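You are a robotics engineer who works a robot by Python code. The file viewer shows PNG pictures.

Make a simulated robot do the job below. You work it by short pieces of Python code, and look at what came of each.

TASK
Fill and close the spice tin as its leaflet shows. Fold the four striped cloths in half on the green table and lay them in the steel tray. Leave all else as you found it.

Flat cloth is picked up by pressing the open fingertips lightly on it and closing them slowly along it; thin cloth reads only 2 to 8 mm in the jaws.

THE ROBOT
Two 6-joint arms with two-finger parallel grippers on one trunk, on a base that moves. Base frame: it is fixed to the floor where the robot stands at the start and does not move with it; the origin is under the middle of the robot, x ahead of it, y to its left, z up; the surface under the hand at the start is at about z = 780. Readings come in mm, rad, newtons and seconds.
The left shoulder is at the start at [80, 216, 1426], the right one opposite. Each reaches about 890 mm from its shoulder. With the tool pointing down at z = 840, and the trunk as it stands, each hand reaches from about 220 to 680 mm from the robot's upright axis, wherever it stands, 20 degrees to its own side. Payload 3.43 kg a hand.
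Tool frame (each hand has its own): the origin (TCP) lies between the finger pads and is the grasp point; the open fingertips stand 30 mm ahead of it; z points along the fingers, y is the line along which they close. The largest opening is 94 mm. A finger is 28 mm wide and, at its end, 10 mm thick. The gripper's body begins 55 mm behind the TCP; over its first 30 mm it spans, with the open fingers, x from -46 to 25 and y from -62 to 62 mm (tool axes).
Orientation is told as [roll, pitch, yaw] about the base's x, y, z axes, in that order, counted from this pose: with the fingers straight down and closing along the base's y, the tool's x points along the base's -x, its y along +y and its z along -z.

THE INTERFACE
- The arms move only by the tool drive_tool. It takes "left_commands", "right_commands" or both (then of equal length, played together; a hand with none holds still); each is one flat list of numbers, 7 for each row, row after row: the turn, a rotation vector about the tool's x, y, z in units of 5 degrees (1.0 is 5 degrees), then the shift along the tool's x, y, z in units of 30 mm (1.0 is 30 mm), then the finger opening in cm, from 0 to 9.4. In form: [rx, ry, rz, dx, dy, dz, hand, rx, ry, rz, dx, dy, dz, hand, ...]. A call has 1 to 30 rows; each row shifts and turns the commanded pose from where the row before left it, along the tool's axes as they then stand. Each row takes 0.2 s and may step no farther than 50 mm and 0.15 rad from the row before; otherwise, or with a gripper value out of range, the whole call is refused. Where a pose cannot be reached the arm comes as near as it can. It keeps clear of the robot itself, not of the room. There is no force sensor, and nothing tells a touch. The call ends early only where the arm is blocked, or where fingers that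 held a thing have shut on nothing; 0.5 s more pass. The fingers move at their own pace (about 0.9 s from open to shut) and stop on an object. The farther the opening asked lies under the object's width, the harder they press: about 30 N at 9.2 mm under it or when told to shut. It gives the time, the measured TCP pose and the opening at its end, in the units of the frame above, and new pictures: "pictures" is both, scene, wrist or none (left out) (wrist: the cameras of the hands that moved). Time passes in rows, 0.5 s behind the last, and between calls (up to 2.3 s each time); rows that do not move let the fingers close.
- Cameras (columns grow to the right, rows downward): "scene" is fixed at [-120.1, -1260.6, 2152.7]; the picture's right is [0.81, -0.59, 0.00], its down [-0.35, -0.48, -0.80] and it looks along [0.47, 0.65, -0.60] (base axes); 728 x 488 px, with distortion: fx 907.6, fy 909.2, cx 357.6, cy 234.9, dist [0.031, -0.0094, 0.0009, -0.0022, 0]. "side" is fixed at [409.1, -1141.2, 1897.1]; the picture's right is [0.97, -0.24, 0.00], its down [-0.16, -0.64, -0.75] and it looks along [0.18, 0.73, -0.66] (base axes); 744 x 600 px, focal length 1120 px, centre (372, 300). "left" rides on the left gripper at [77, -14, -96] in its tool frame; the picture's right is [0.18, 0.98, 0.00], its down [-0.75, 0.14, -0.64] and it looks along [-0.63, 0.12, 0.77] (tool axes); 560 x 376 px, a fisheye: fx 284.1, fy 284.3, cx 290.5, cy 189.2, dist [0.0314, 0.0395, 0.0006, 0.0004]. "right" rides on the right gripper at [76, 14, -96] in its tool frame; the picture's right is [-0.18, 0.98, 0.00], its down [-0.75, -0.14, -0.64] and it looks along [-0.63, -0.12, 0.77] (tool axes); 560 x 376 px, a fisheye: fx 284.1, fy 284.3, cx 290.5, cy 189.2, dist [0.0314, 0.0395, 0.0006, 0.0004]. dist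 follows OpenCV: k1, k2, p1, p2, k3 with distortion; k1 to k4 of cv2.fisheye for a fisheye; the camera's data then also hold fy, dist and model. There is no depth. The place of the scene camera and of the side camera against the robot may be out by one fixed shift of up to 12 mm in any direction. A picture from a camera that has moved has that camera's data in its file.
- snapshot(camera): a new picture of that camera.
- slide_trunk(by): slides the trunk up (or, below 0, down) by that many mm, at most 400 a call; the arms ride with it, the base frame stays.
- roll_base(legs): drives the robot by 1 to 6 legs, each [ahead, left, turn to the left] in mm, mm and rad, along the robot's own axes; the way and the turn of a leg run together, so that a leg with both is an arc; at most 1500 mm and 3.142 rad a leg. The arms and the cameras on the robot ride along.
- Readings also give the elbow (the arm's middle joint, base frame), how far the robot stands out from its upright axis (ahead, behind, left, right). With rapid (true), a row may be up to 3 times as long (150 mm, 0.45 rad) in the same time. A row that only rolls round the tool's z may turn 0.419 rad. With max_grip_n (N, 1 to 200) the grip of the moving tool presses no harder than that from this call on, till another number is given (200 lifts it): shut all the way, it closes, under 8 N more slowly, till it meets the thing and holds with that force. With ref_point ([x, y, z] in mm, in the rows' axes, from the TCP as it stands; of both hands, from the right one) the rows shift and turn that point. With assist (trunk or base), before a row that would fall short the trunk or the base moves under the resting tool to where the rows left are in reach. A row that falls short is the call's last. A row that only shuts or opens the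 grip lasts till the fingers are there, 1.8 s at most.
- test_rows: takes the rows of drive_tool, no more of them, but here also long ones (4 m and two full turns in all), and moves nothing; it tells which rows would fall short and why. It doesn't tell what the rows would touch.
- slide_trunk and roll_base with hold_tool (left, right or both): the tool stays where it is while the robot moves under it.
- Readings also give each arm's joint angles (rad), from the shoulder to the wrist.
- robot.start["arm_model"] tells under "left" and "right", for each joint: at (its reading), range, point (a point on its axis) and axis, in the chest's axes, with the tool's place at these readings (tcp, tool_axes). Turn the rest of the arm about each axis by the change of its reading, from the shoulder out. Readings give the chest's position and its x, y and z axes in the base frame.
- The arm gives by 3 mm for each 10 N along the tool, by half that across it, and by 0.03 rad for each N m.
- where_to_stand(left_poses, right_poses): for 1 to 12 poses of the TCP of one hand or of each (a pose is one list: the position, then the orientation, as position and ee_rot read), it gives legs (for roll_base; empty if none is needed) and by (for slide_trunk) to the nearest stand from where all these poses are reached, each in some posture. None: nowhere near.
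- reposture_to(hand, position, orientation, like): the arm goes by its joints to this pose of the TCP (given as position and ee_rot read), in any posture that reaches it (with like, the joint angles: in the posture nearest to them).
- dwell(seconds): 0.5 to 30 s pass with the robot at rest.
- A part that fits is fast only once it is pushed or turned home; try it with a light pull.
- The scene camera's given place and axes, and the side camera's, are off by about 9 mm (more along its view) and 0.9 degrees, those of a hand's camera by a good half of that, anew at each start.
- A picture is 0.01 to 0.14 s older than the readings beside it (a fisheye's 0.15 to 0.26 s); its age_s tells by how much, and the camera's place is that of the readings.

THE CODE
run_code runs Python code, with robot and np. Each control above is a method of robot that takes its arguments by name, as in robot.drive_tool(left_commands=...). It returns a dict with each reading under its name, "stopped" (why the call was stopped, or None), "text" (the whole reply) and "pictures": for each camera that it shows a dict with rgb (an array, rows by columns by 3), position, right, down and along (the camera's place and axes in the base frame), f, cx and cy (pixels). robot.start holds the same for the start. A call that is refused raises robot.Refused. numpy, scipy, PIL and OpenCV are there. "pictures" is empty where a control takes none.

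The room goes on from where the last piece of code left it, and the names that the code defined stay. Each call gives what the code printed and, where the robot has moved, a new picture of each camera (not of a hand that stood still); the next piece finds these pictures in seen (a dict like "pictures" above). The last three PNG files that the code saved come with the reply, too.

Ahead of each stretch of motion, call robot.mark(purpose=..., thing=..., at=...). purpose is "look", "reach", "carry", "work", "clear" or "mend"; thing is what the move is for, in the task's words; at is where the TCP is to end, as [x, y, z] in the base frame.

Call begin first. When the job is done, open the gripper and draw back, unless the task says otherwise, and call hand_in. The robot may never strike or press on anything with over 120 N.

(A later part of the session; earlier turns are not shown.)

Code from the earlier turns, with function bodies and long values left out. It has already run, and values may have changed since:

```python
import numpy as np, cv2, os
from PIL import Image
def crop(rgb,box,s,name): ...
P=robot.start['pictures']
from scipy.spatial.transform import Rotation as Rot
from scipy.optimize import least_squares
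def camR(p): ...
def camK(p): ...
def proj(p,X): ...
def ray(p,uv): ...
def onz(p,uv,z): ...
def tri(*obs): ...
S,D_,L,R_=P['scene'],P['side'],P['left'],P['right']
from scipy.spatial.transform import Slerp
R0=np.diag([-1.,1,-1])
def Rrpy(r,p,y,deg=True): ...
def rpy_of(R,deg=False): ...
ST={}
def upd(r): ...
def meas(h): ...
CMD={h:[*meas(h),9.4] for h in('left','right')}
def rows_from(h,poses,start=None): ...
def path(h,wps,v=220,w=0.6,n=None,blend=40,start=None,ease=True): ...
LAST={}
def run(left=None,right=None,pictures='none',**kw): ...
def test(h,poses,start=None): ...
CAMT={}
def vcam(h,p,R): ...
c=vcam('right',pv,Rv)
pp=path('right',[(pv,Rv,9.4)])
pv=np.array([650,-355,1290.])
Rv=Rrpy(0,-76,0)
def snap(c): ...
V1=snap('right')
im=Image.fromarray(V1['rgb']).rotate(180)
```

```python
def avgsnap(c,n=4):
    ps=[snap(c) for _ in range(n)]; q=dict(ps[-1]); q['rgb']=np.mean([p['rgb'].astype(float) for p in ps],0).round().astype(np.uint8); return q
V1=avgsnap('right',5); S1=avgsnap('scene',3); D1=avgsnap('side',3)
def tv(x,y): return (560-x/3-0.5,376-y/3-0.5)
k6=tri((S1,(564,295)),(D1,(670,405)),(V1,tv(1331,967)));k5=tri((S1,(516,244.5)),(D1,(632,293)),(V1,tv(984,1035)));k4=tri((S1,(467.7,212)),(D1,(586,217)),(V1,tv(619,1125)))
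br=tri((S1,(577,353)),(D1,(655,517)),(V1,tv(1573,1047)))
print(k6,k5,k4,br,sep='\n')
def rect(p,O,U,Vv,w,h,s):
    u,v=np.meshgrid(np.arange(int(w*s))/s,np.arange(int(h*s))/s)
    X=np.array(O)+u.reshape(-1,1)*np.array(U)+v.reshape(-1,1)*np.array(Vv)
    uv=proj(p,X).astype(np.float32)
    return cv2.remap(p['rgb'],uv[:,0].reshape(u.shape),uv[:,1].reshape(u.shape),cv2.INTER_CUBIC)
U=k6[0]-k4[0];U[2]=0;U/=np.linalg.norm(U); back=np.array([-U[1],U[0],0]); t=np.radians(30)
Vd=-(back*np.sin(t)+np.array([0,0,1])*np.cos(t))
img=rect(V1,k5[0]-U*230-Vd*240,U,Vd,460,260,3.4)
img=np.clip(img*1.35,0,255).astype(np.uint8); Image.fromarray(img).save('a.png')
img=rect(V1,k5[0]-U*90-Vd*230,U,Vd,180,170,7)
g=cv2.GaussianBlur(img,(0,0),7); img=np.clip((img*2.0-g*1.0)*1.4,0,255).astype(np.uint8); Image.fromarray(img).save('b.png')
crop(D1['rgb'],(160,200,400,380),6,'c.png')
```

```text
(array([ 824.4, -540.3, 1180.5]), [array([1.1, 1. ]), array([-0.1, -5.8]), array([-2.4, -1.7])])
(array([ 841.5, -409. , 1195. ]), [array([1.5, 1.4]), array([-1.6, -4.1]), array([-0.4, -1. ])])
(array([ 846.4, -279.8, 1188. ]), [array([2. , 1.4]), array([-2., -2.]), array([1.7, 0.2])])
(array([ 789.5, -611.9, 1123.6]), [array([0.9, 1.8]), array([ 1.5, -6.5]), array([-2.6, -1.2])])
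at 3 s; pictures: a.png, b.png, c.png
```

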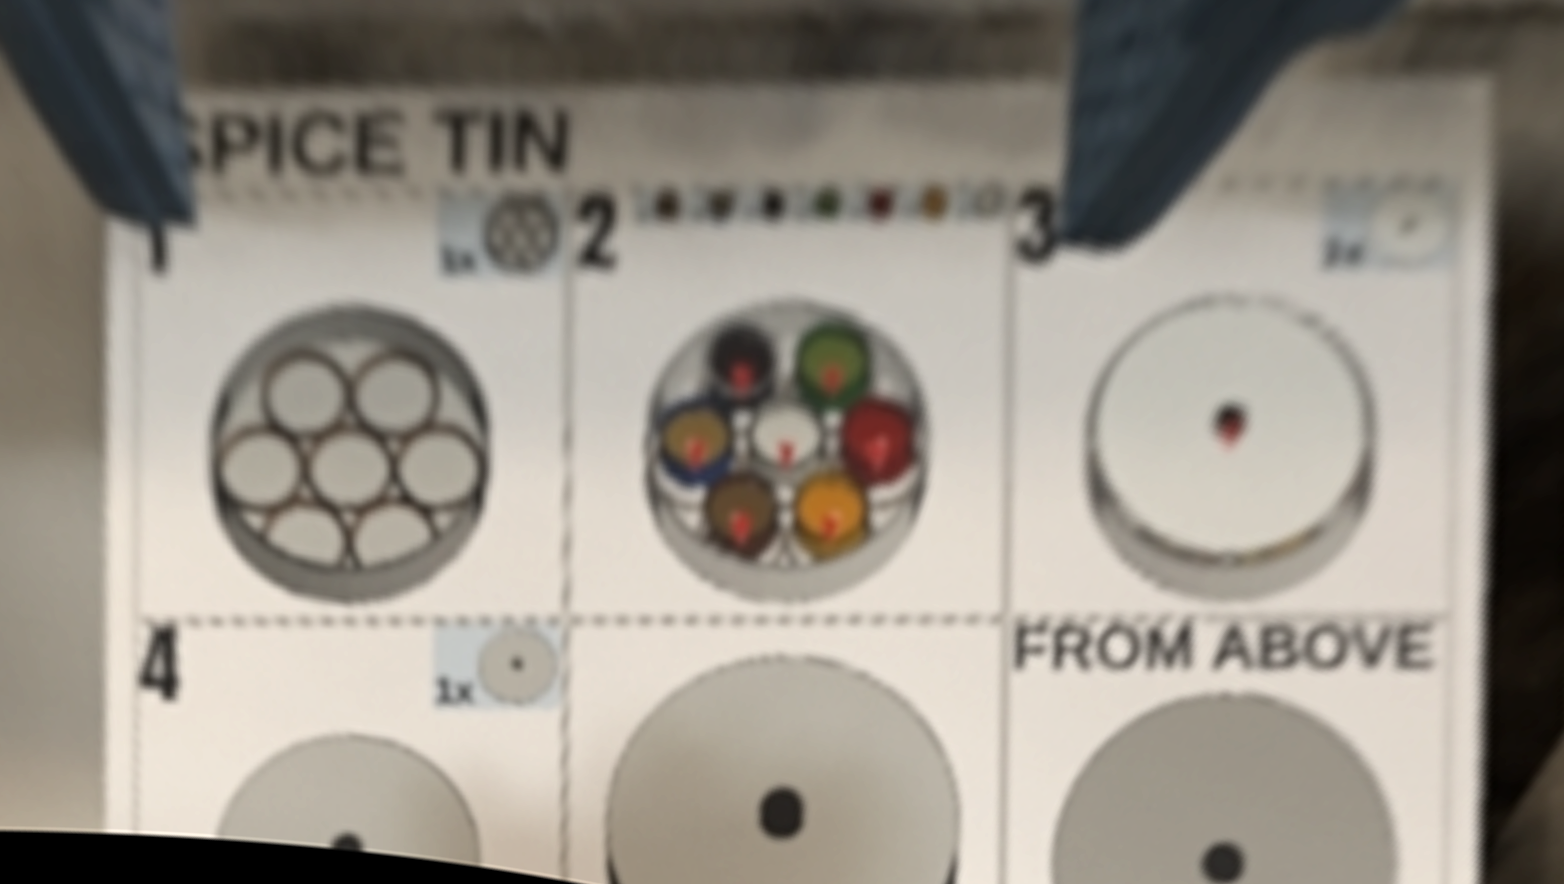

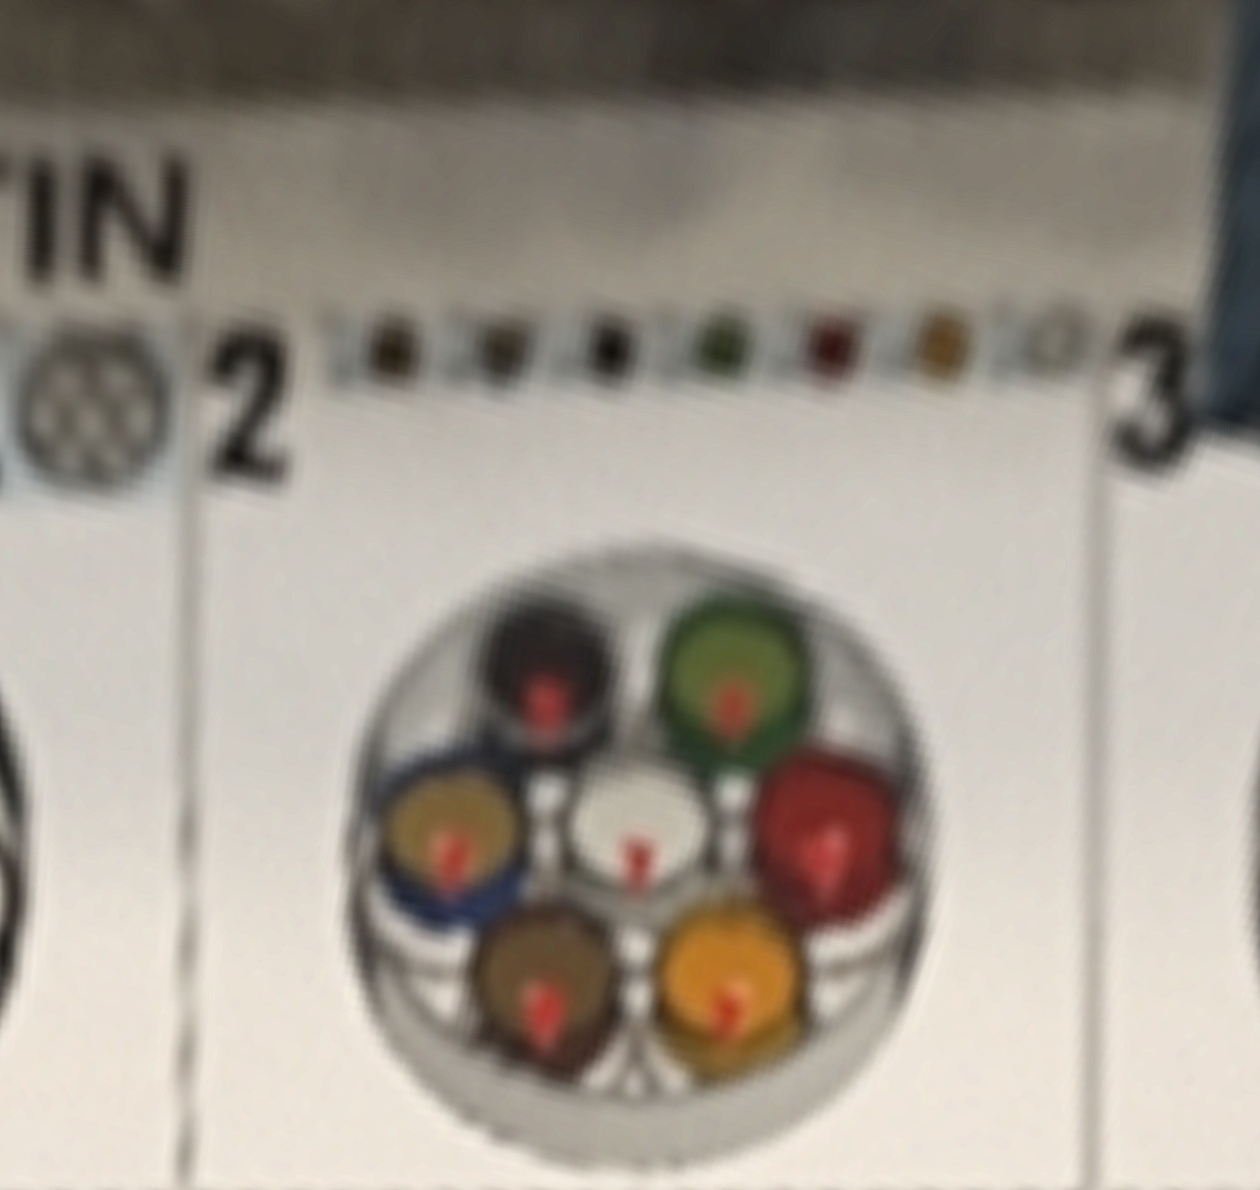

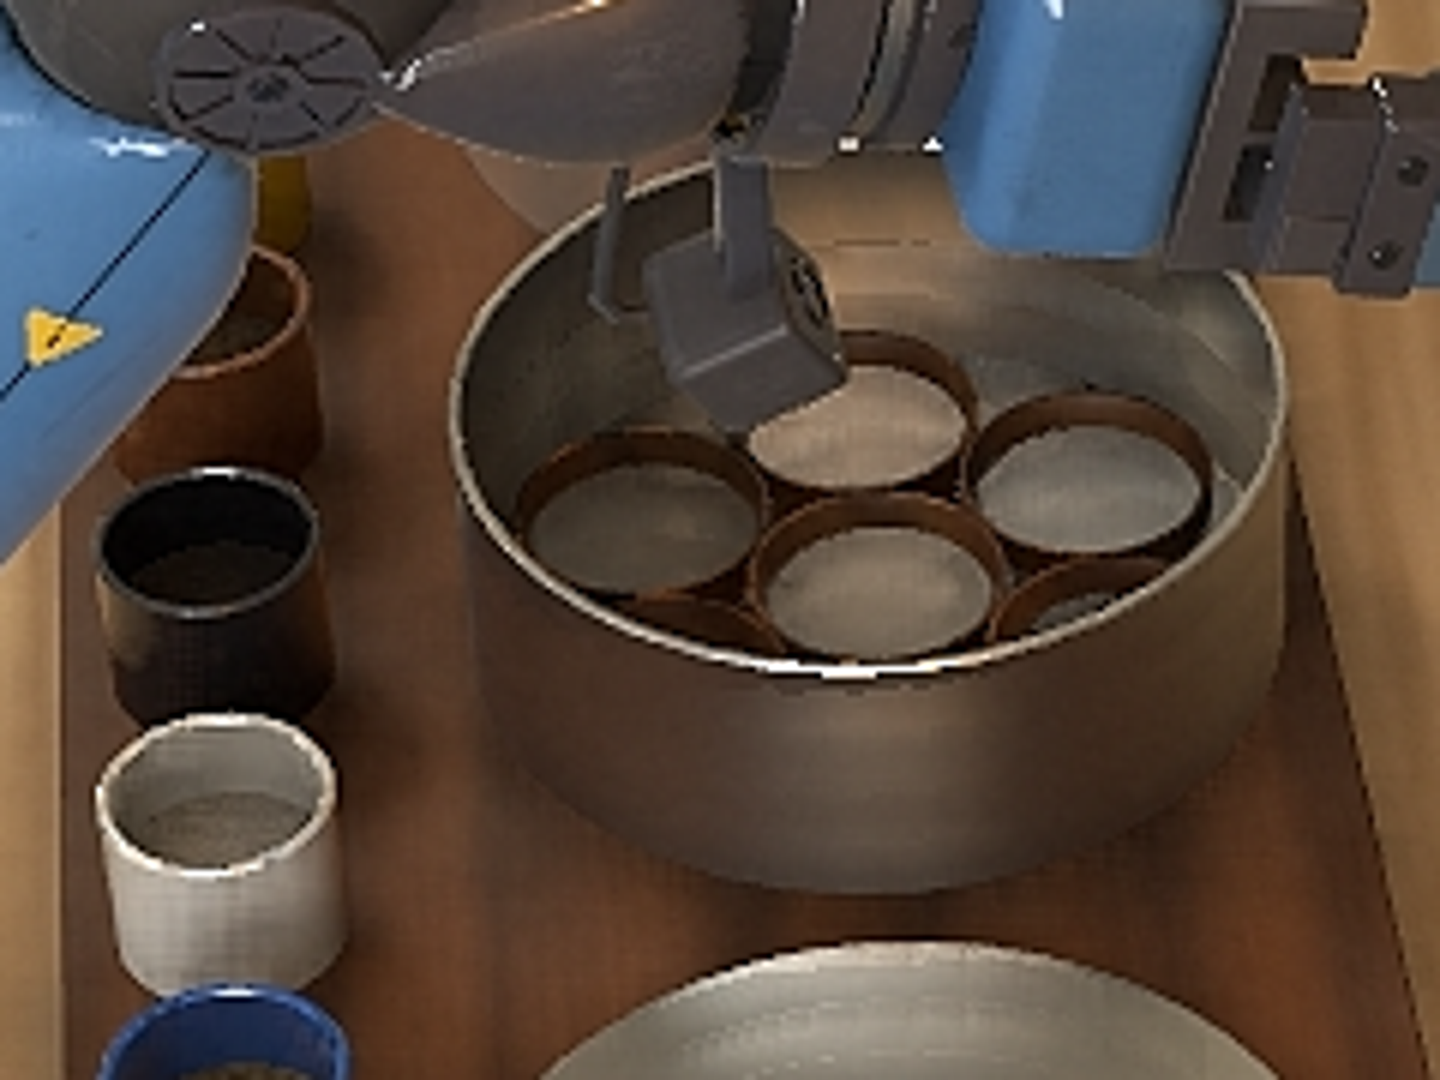

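```python
def top(p,z,x0,x1,y0,y1,s,grid=50,gain=1.0):
    # picture: up = +x, left = +y
    img=rect(p,(x1,y1,z),(0,-1,0),(-1,0,0),y1-y0,x1-x0,s)
    u,v=np.meshgrid(np.arange(img.shape[1])/s,np.arange(img.shape[0])/s)
    img=np.ascontiguousarray(np.clip(img*gain,0,255).astype(np.uint8))
    if grid:
        for x in range(int(np.ceil(x0/grid))*grid,int(x1)+1,grid):
            for y in range(int(np.ceil(y0/grid))*grid,int(y1)+1,grid):
                cv2.drawMarker(img,(int((y1-y)*s),int((x1-x)*s)),(0,255,255),cv2.MARKER_CROSS,7,1)
            cv2.putText(img,str(x),(2,int((x1-x)*s)+4),0,0.45,(255,255,0),1)
        for y in range(int(np.ceil(y0/grid))*grid,int(y1)+1,grid): cv2.putText(img,str(y),(int((y1-y)*s)-14,12),0,0.45,(255,255,0),1)
    return img
def save(name,*imgs,axis=0): Image.fromarray(np.concatenate(imgs,axis)).save(name)
save('a.png',top(L,842,350,720,-270,470,2),top(R_,842,350,720,-270,470,2))
save('b.png',top(S1,842,350,720,-270,470,2),top(D1,842,350,720,-270,470,2))
```

```text
at 3 s; pictures: a.png, b.png
```

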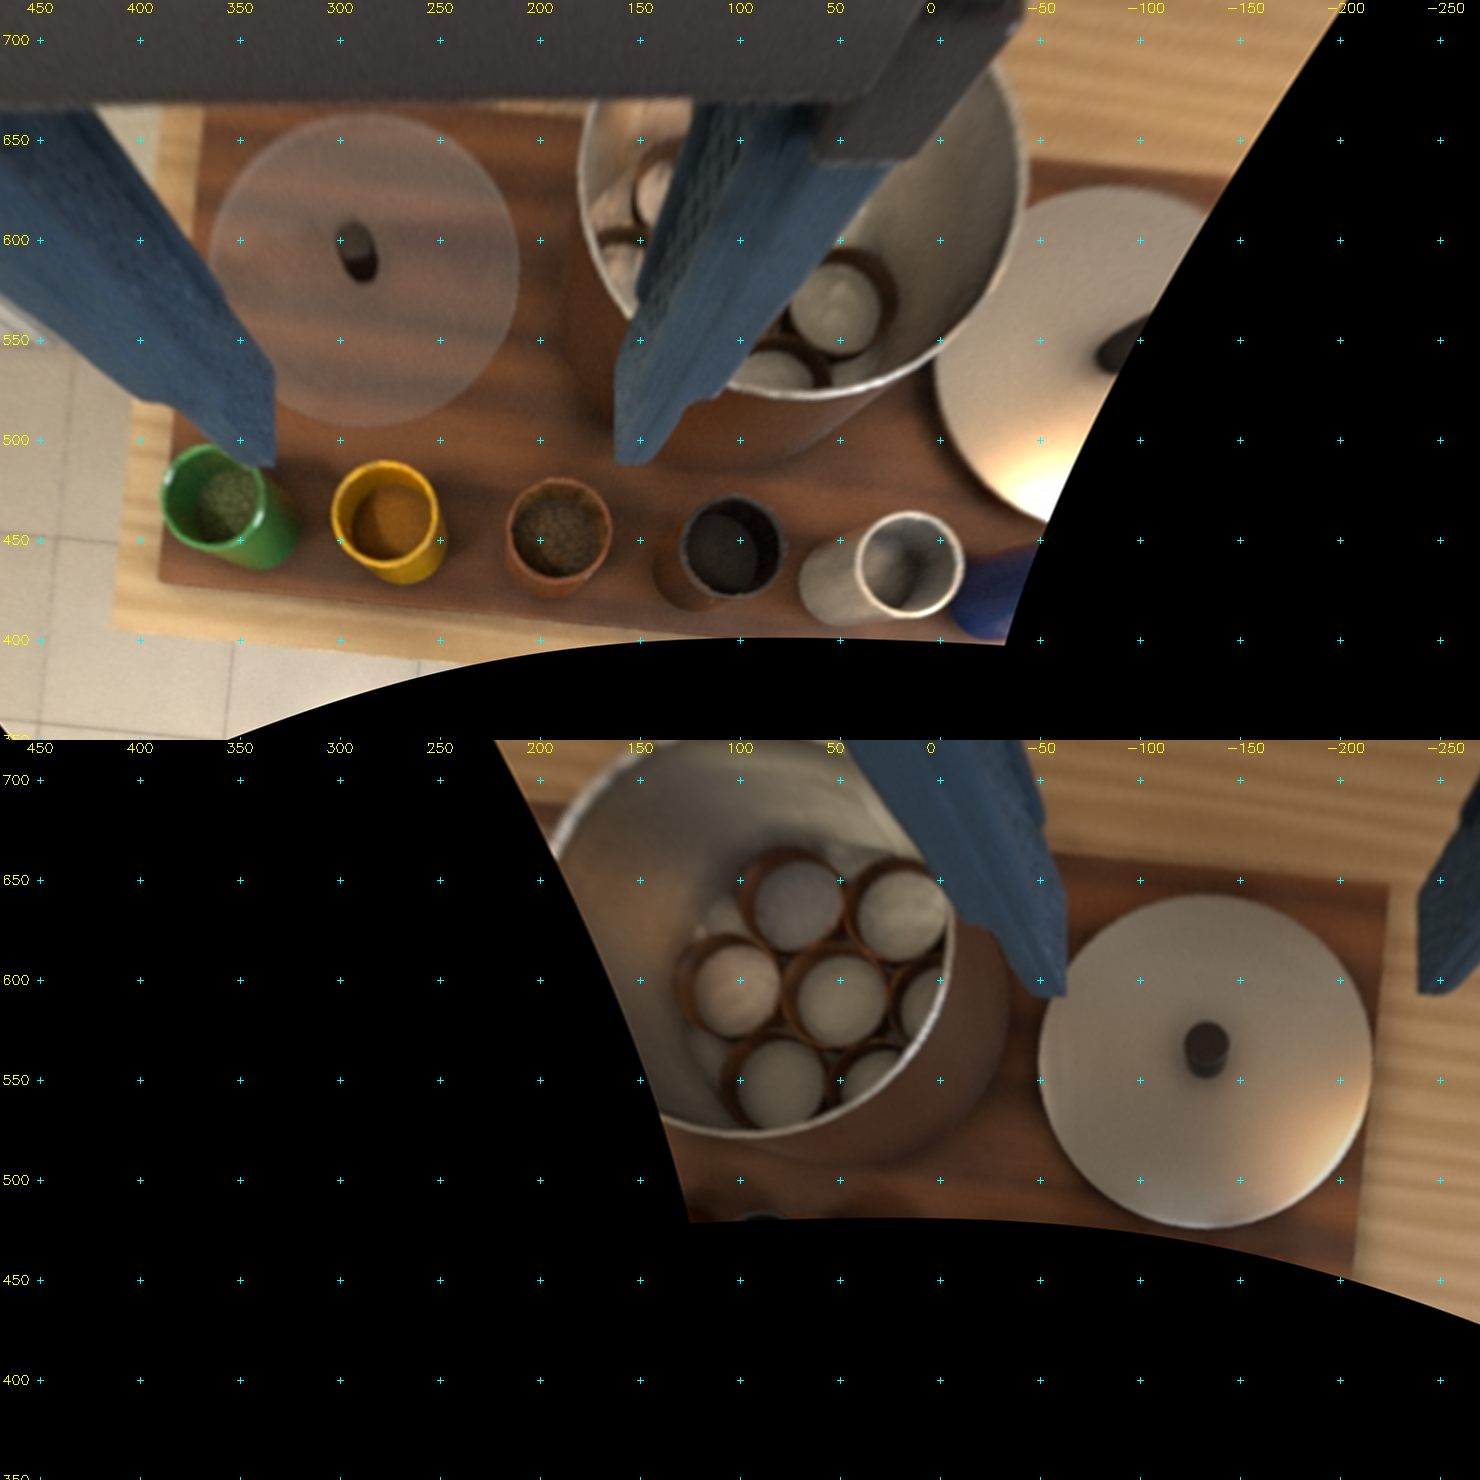

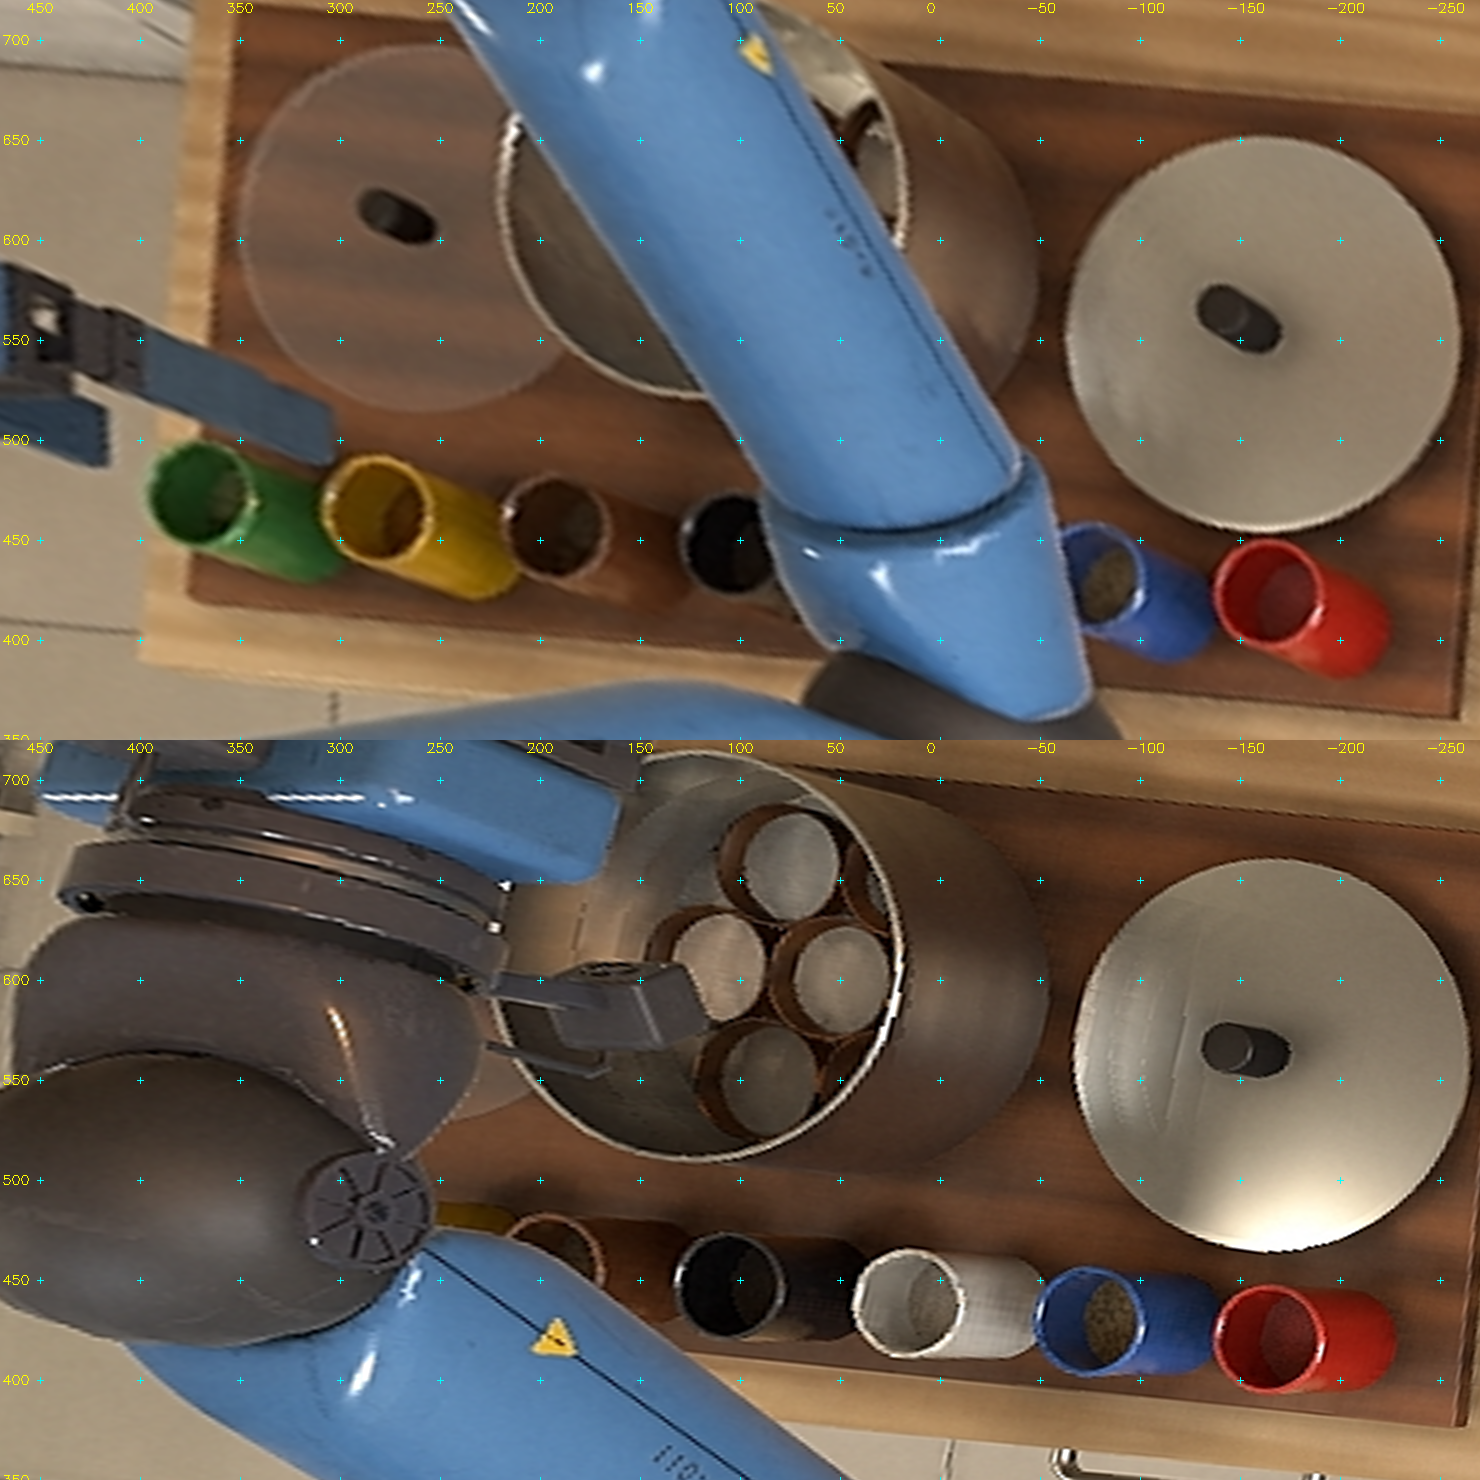

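```python
from scipy.ndimage import map_coordinates, gaussian_filter1d
def circ(c,r,ang): 
    a=np.radians(np.asarray(ang,float)); return np.c_[c[0]+r*np.cos(a),c[1]+r*np.sin(a),np.full(a.shape,c[2])]
def samp(p,uv):
    im=p['rgb'].astype(float)
    return np.stack([map_coordinates(im[...,k],[uv[:,1],uv[:,0]],order=1,mode='nearest') for k in range(3)],1)
def find_circle(p,c,r,angs,mode='ridge',win=4.0,sig=0.7,iters=2,fit=True,fixr=False,thr=0):
    c=np.array(c,float)
    for it in range(iters):
        pts=[];w=[]
        for a in angs:
            rr=np.arange(r-win-3,r+win+3.01,0.2)
            X=np.c_[c[0]+rr*np.cos(np.radians(a)),c[1]+rr*np.sin(np.radians(a)),np.full(len(rr),c[2])]
            uv=proj(p,X)
            if uv.min()<1 or uv[:,0].max()>p['rgb'].shape[1]-2 or uv[:,1].max()>p['rgb'].shape[0]-2: continue
            s=samp(p,uv); g=s.sum(1)/3
            if mode=='ridge': f=-gaussian_filter1d(g,sig/0.2*1.5,order=2)
            elif mode=='dark': f=gaussian_filter1d(g,sig/0.2*1.5,order=2)
            elif mode=='fall': f=-gaussian_filter1d(g,sig/0.2,order=1)
            elif mode=='rise': f=gaussian_filter1d(g,sig/0.2,order=1)
            elif mode=='bfall': f=-gaussian_filter1d(s[:,2],sig/0.2,order=1)
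            else: f=np.linalg.norm(gaussian_filter1d(s,sig/0.2,axis=0,order=1),axis=1)
            f[:15]=-1e9;f[-15:]=-1e9; i=np.argmax(f)
            if 15<i<len(rr)-16 and f[i]>thr: pts.append(X[i]); w.append(f[i])
        pts=np.array(pts)
        if len(pts)<5: return None
        fun=lambda q: np.hypot(pts[:,0]-q[0],pts[:,1]-q[1])-(r if fixr else q[2])
        s=least_squares(fun,[c[0],c[1],r],loss='cauchy',f_scale=0.4)
        if fit: c[:2]=s.x[:2]; r=r if fixr else s.x[2]
        win=max(1.5,win/2)
    res=fun(s.x); ok=abs(res)<max(0.6,2.5*np.median(abs(res)))
    return dict(uv=proj(p,pts[ok]),c=c,r=r,rms=res[ok].std(),n=int(ok.sum()))
CUP0=dict(green=(472,366),yellow=(463,278),brown=(455,191),black=(446,103),white=(438,15),blue=(429,-73),red=(421,-163))
A=np.arange(0,360,8)
VIEWS={'L0':('left',L),'R0':('right',R_),'S0':('scene',S),'D0':('side',D_),'S1':('scene',S1),'D1':('side',D1)}
OBS=[]
def add(view,name,c,r,angs,**kw):
    o=find_circle(VIEWS[view][1],c,r,angs,**kw)
    if o is None: print(view,name,'none'); return
    print(view,name,o['c'],'r %.1f rms %.2f n %d'%(o['r'],o['rms'],o['n'])); OBS.append((view,name,o['uv'])); return o
for k,(x,y) in CUP0.items():
    if k not in('blue','red'): add('L0',k,(x,y-(2 if k=='green' else 0),842),25,A)
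for k in('green','yellow','brown'): add('S1',k,(CUP0[k][0],CUP0[k][1]+3,842),25.5,A)
for k in('white','blue','red'): add('S0',k,(CUP0[k][0]+2,CUP0[k][1],842),25.5,A)
for k in('black','white','blue','red'): add('D1',k,(CUP0[k][0],CUP0[k][1],842),25.5,A)
add('L0','tin',(633,69,842),111,list(range(150,290,4))+list(range(75,120,4)),win=6)
add('R0','tin',(626,99,842),104,list(range(160,265,4))+list(range(40,70,4)),win=6)
add('D1','tin',(612,121,842),102,list(range(140,370,4)),win=6)
add('S1','tin',(622,119,842),102,list(range(70,170,4))+list(range(250,310,4)),win=6)
add('R0','lid',(559,-133,842),83,range(0,360,5),mode='fall')
add('S1','lid',(553,-162,842),99,range(0,360,5),mode='fall')
add('D1','lid',(563,-166,842),99,range(0,360,5),mode='fall')
add('L0','lid',(541,-85,842),87,range(95,170,4),mode='fall',win=6)
add('L0','clear',(585,288,842),78,list(range(-200,80,5)),mode='bfall')
add('S1','clear',(606,258,842),92,list(range(10,230,5)),mode='bfall')
def show(view,box,s,name,extra=None,gain=1):
    p=VIEWS[view][1]; im=np.array(Image.fromarray(p['rgb']).crop(box).resize((int((box[2]-box[0])*s),int((box[3]-box[1])*s)),Image.BICUBIC))
    im=np.clip(im*float(gain),0,255).astype(np.uint8)
    for v,n,uv in OBS:
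        if v==view:
            for u in uv: cv2.circle(im,(int((u[0]+.5-box[0])*s),int((u[1]+.5-box[1])*s)),1,(0,255,255),-1)
    Image.fromarray(im).save(name)
show('L0',(0,0,480,270),3.3,'a.png');show('R0',(200,0,560,220),4,'b.png');show('S1',(120,220,400,450),5,'c.png')
```

```text
L0 green [471.3 364.  842. ] r 25.1 rms 0.26 n 32
L0 yellow [463.1 277.8 842. ] r 25.1 rms 0.16 n 45
L0 brown [454.8 190.7 842. ] r 25.2 rms 0.19 n 43
L0 black [446.4 103.4 842. ] r 25.3 rms 0.43 n 41
L0 white [437.8  15.5 842. ] r 25.2 rms 0.16 n 45
S1 green [473.3 371.6 842. ] r 26.7 rms 0.64 n 35
S1 yellow [464.6 280.8 842. ] r 25.8 rms 0.45 n 35
S1 brown [455.9 192.2 842. ] r 26.0 rms 0.67 n 40
S0 white [439.5  13.4 842. ] r 25.6 rms 0.58 n 42
S0 blue [431.4 -74.9 842. ] r 25.8 rms 0.41 n 36
S0 red [ 423.4 -164.2  842. ] r 25.9 rms 0.26 n 34
D1 black [446.9 106.  842. ] r 26.0 rms 0.35 n 35
D1 white [438.3  16.1 842. ] r 26.1 rms 0.34 n 42
D1 blue [429.3 -74.5 842. ] r 25.8 rms 0.41 n 41
D1 red [ 420.5 -164.   842. ] r 26.0 rms 0.22 n 37
L0 tin [632.6  69.4 842. ] r 110.4 rms 0.23 n 38
R0 tin [626.2  97.5 842. ] r 103.5 rms 0.22 n 31
D1 tin [612.1 123.1 842. ] r 101.8 rms 0.25 n 55
S1 tin [623.1 118.7 842. ] r 100.2 rms 0.40 n 32
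R0 lid [ 559.3 -132.6  842. ] r 83.4 rms 0.17 n 70
S1 lid [ 553.2 -161.4  842. ] r 98.6 rms 0.41 n 65
D1 lid [ 562.7 -165.3  842. ] r 98.2 rms 0.26 n 62
L0 lid [539.8 -83.4 842. ] r 86.2 rms 0.13 n 16
L0 clear [585.1 288.3 842. ] r 78.4 rms 0.29 n 51
S1 clear [606.5 259.1 842. ] r 92.4 rms 0.44 n 36
at 3 s; pictures: a.png, b.png, c.png
```

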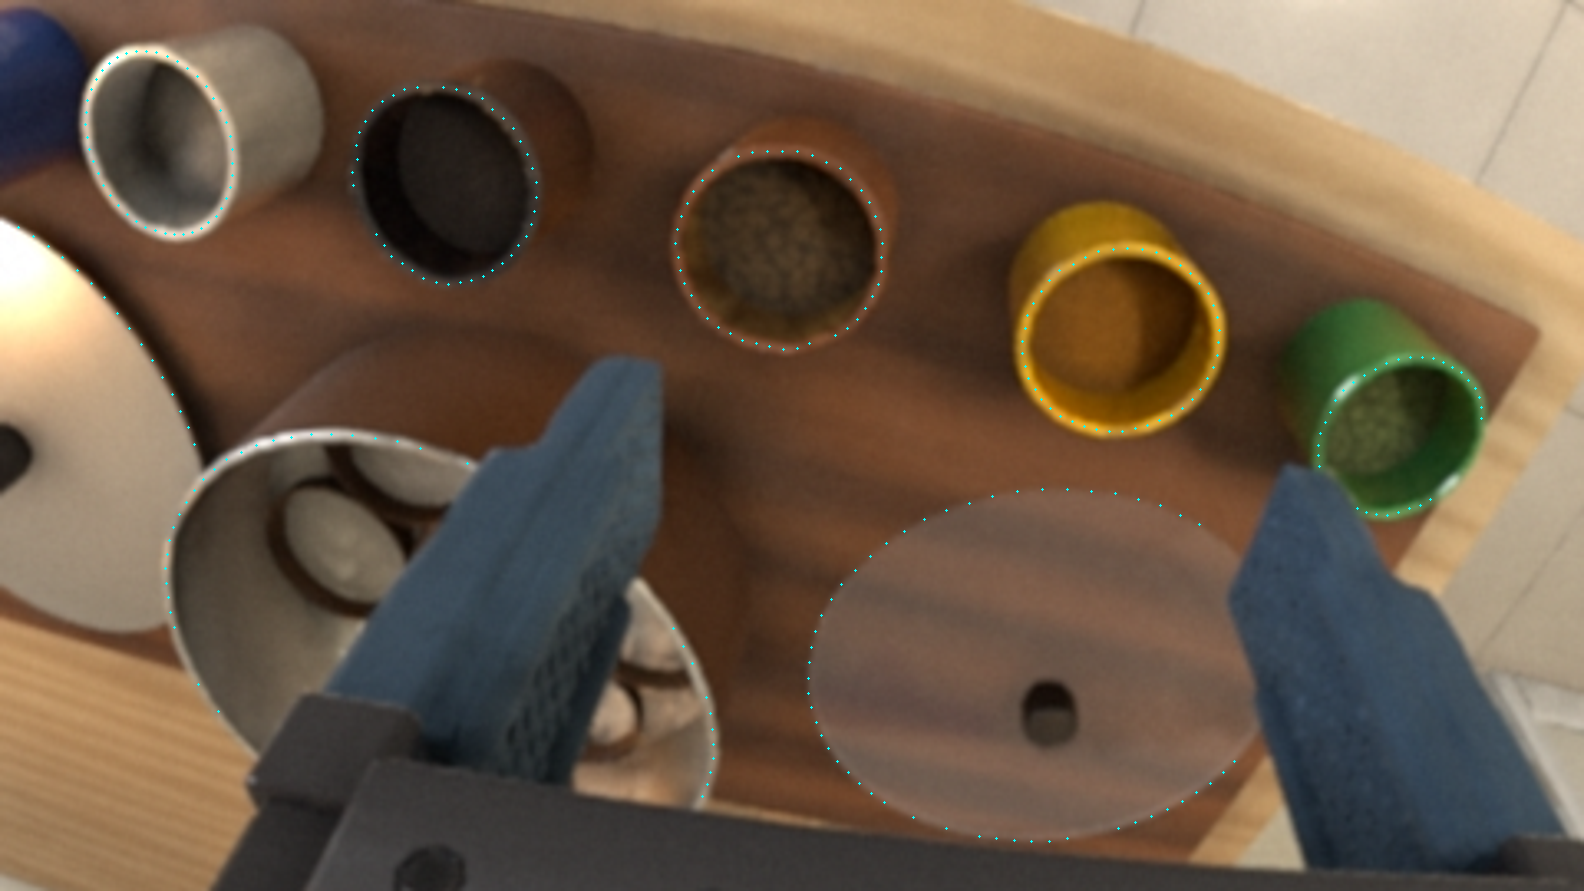

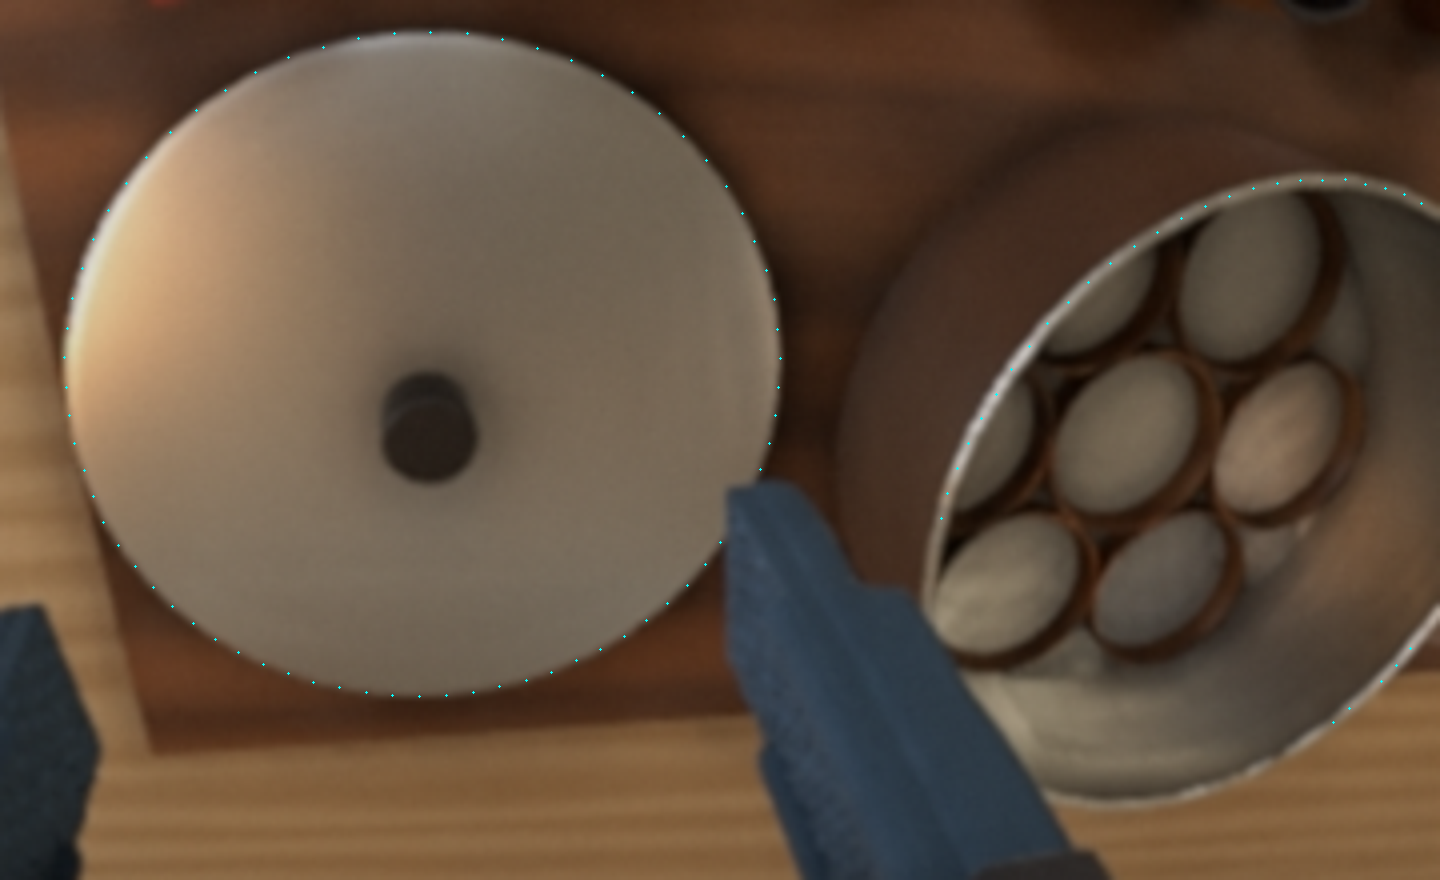

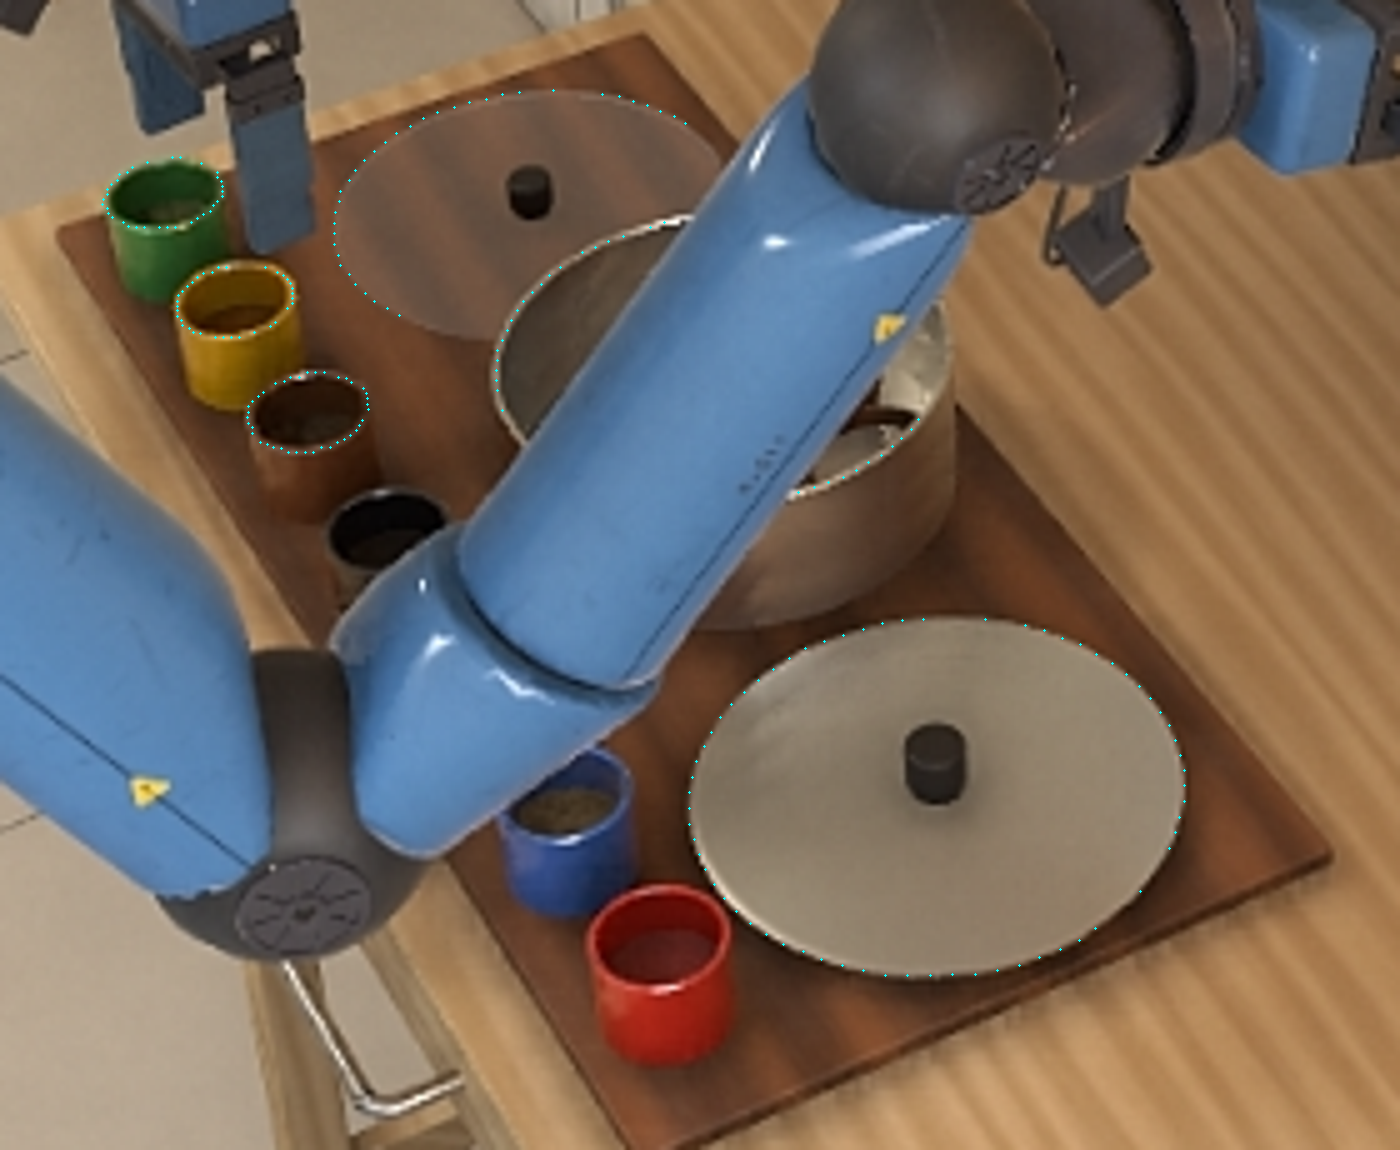

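```python
POSE={'L0':('left',np.array(robot.start['left_position']),Rrpy(0,0,0)),'R0':('right',np.array(robot.start['right_position']),Rrpy(0,0,0))}
def finger_lines(gap=94.1):
    Ls=[]
    for sg in(-1,1):
        for z in(30,):
            q=[(14,sg*gap/2,z),(-14,sg*gap/2,z),(-14,sg*(gap/2+10),z),(14,sg*(gap/2+10),z),(14,sg*gap/2,z)]
            Ls+=[(q[i],q[i+1]) for i in range(4)]
        for x in(14,-14):
            for y in(0,10): Ls.append(((x,sg*(gap/2+y),30),(x,sg*(gap/2+y),0)))
    return Ls
def zoom(p,box,s,gain=1,gamma=1):
    im=np.array(Image.fromarray(p['rgb']).crop(box).resize((int((box[2]-box[0])*s),int((box[3]-box[1])*s)),Image.BICUBIC))
    return np.ascontiguousarray(np.clip(255*(im/255.)**gamma*gain,0,255).astype(np.uint8))
def draw(im,p,box,s,X,col=(0,255,255),dots=False):
    uv=(proj(p,X)+.5-np.array(box[:2]))*s
    if dots:
        for u in uv: cv2.circle(im,(int(u[0]),int(u[1])),1,col,-1)
    else: cv2.polylines(im,[np.round(uv).astype(np.int32)],False,col,1,cv2.LINE_AA)
def drawf(im,p,box,s,pos,R,gap=94.1):
    for a,b in finger_lines(gap): draw(im,p,box,s,pos+np.linspace(a,b,8)@R.T,dots=True)
ims=[]
for v,cam in(('L0',L),('R0',R_)):
    box=(60,95,510,310); im=zoom(cam,box,3.5,gamma=0.7); drawf(im,cam,box,3.5,*POSE[v][1:]); ims.append(im)
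save('a.png',*ims)
box=(290,125,490,265); im=zoom(D1,box,7,gamma=0.8); drawf(im,D1,box,7,*meas('right')); save('b.png',im)
box=(350,180,460,265); im=zoom(S1,box,8,gamma=0.8); drawf(im,S1,box,8,*meas('right'))
box2=(110,195,220,280); im2=zoom(S1,box2,8,gamma=0.8); drawf(im2,S1,box2,8,*meas('left')); save('c.png',im,im2,axis=1)
```

```text
at 3 s; pictures: a.png, b.png, c.png
```

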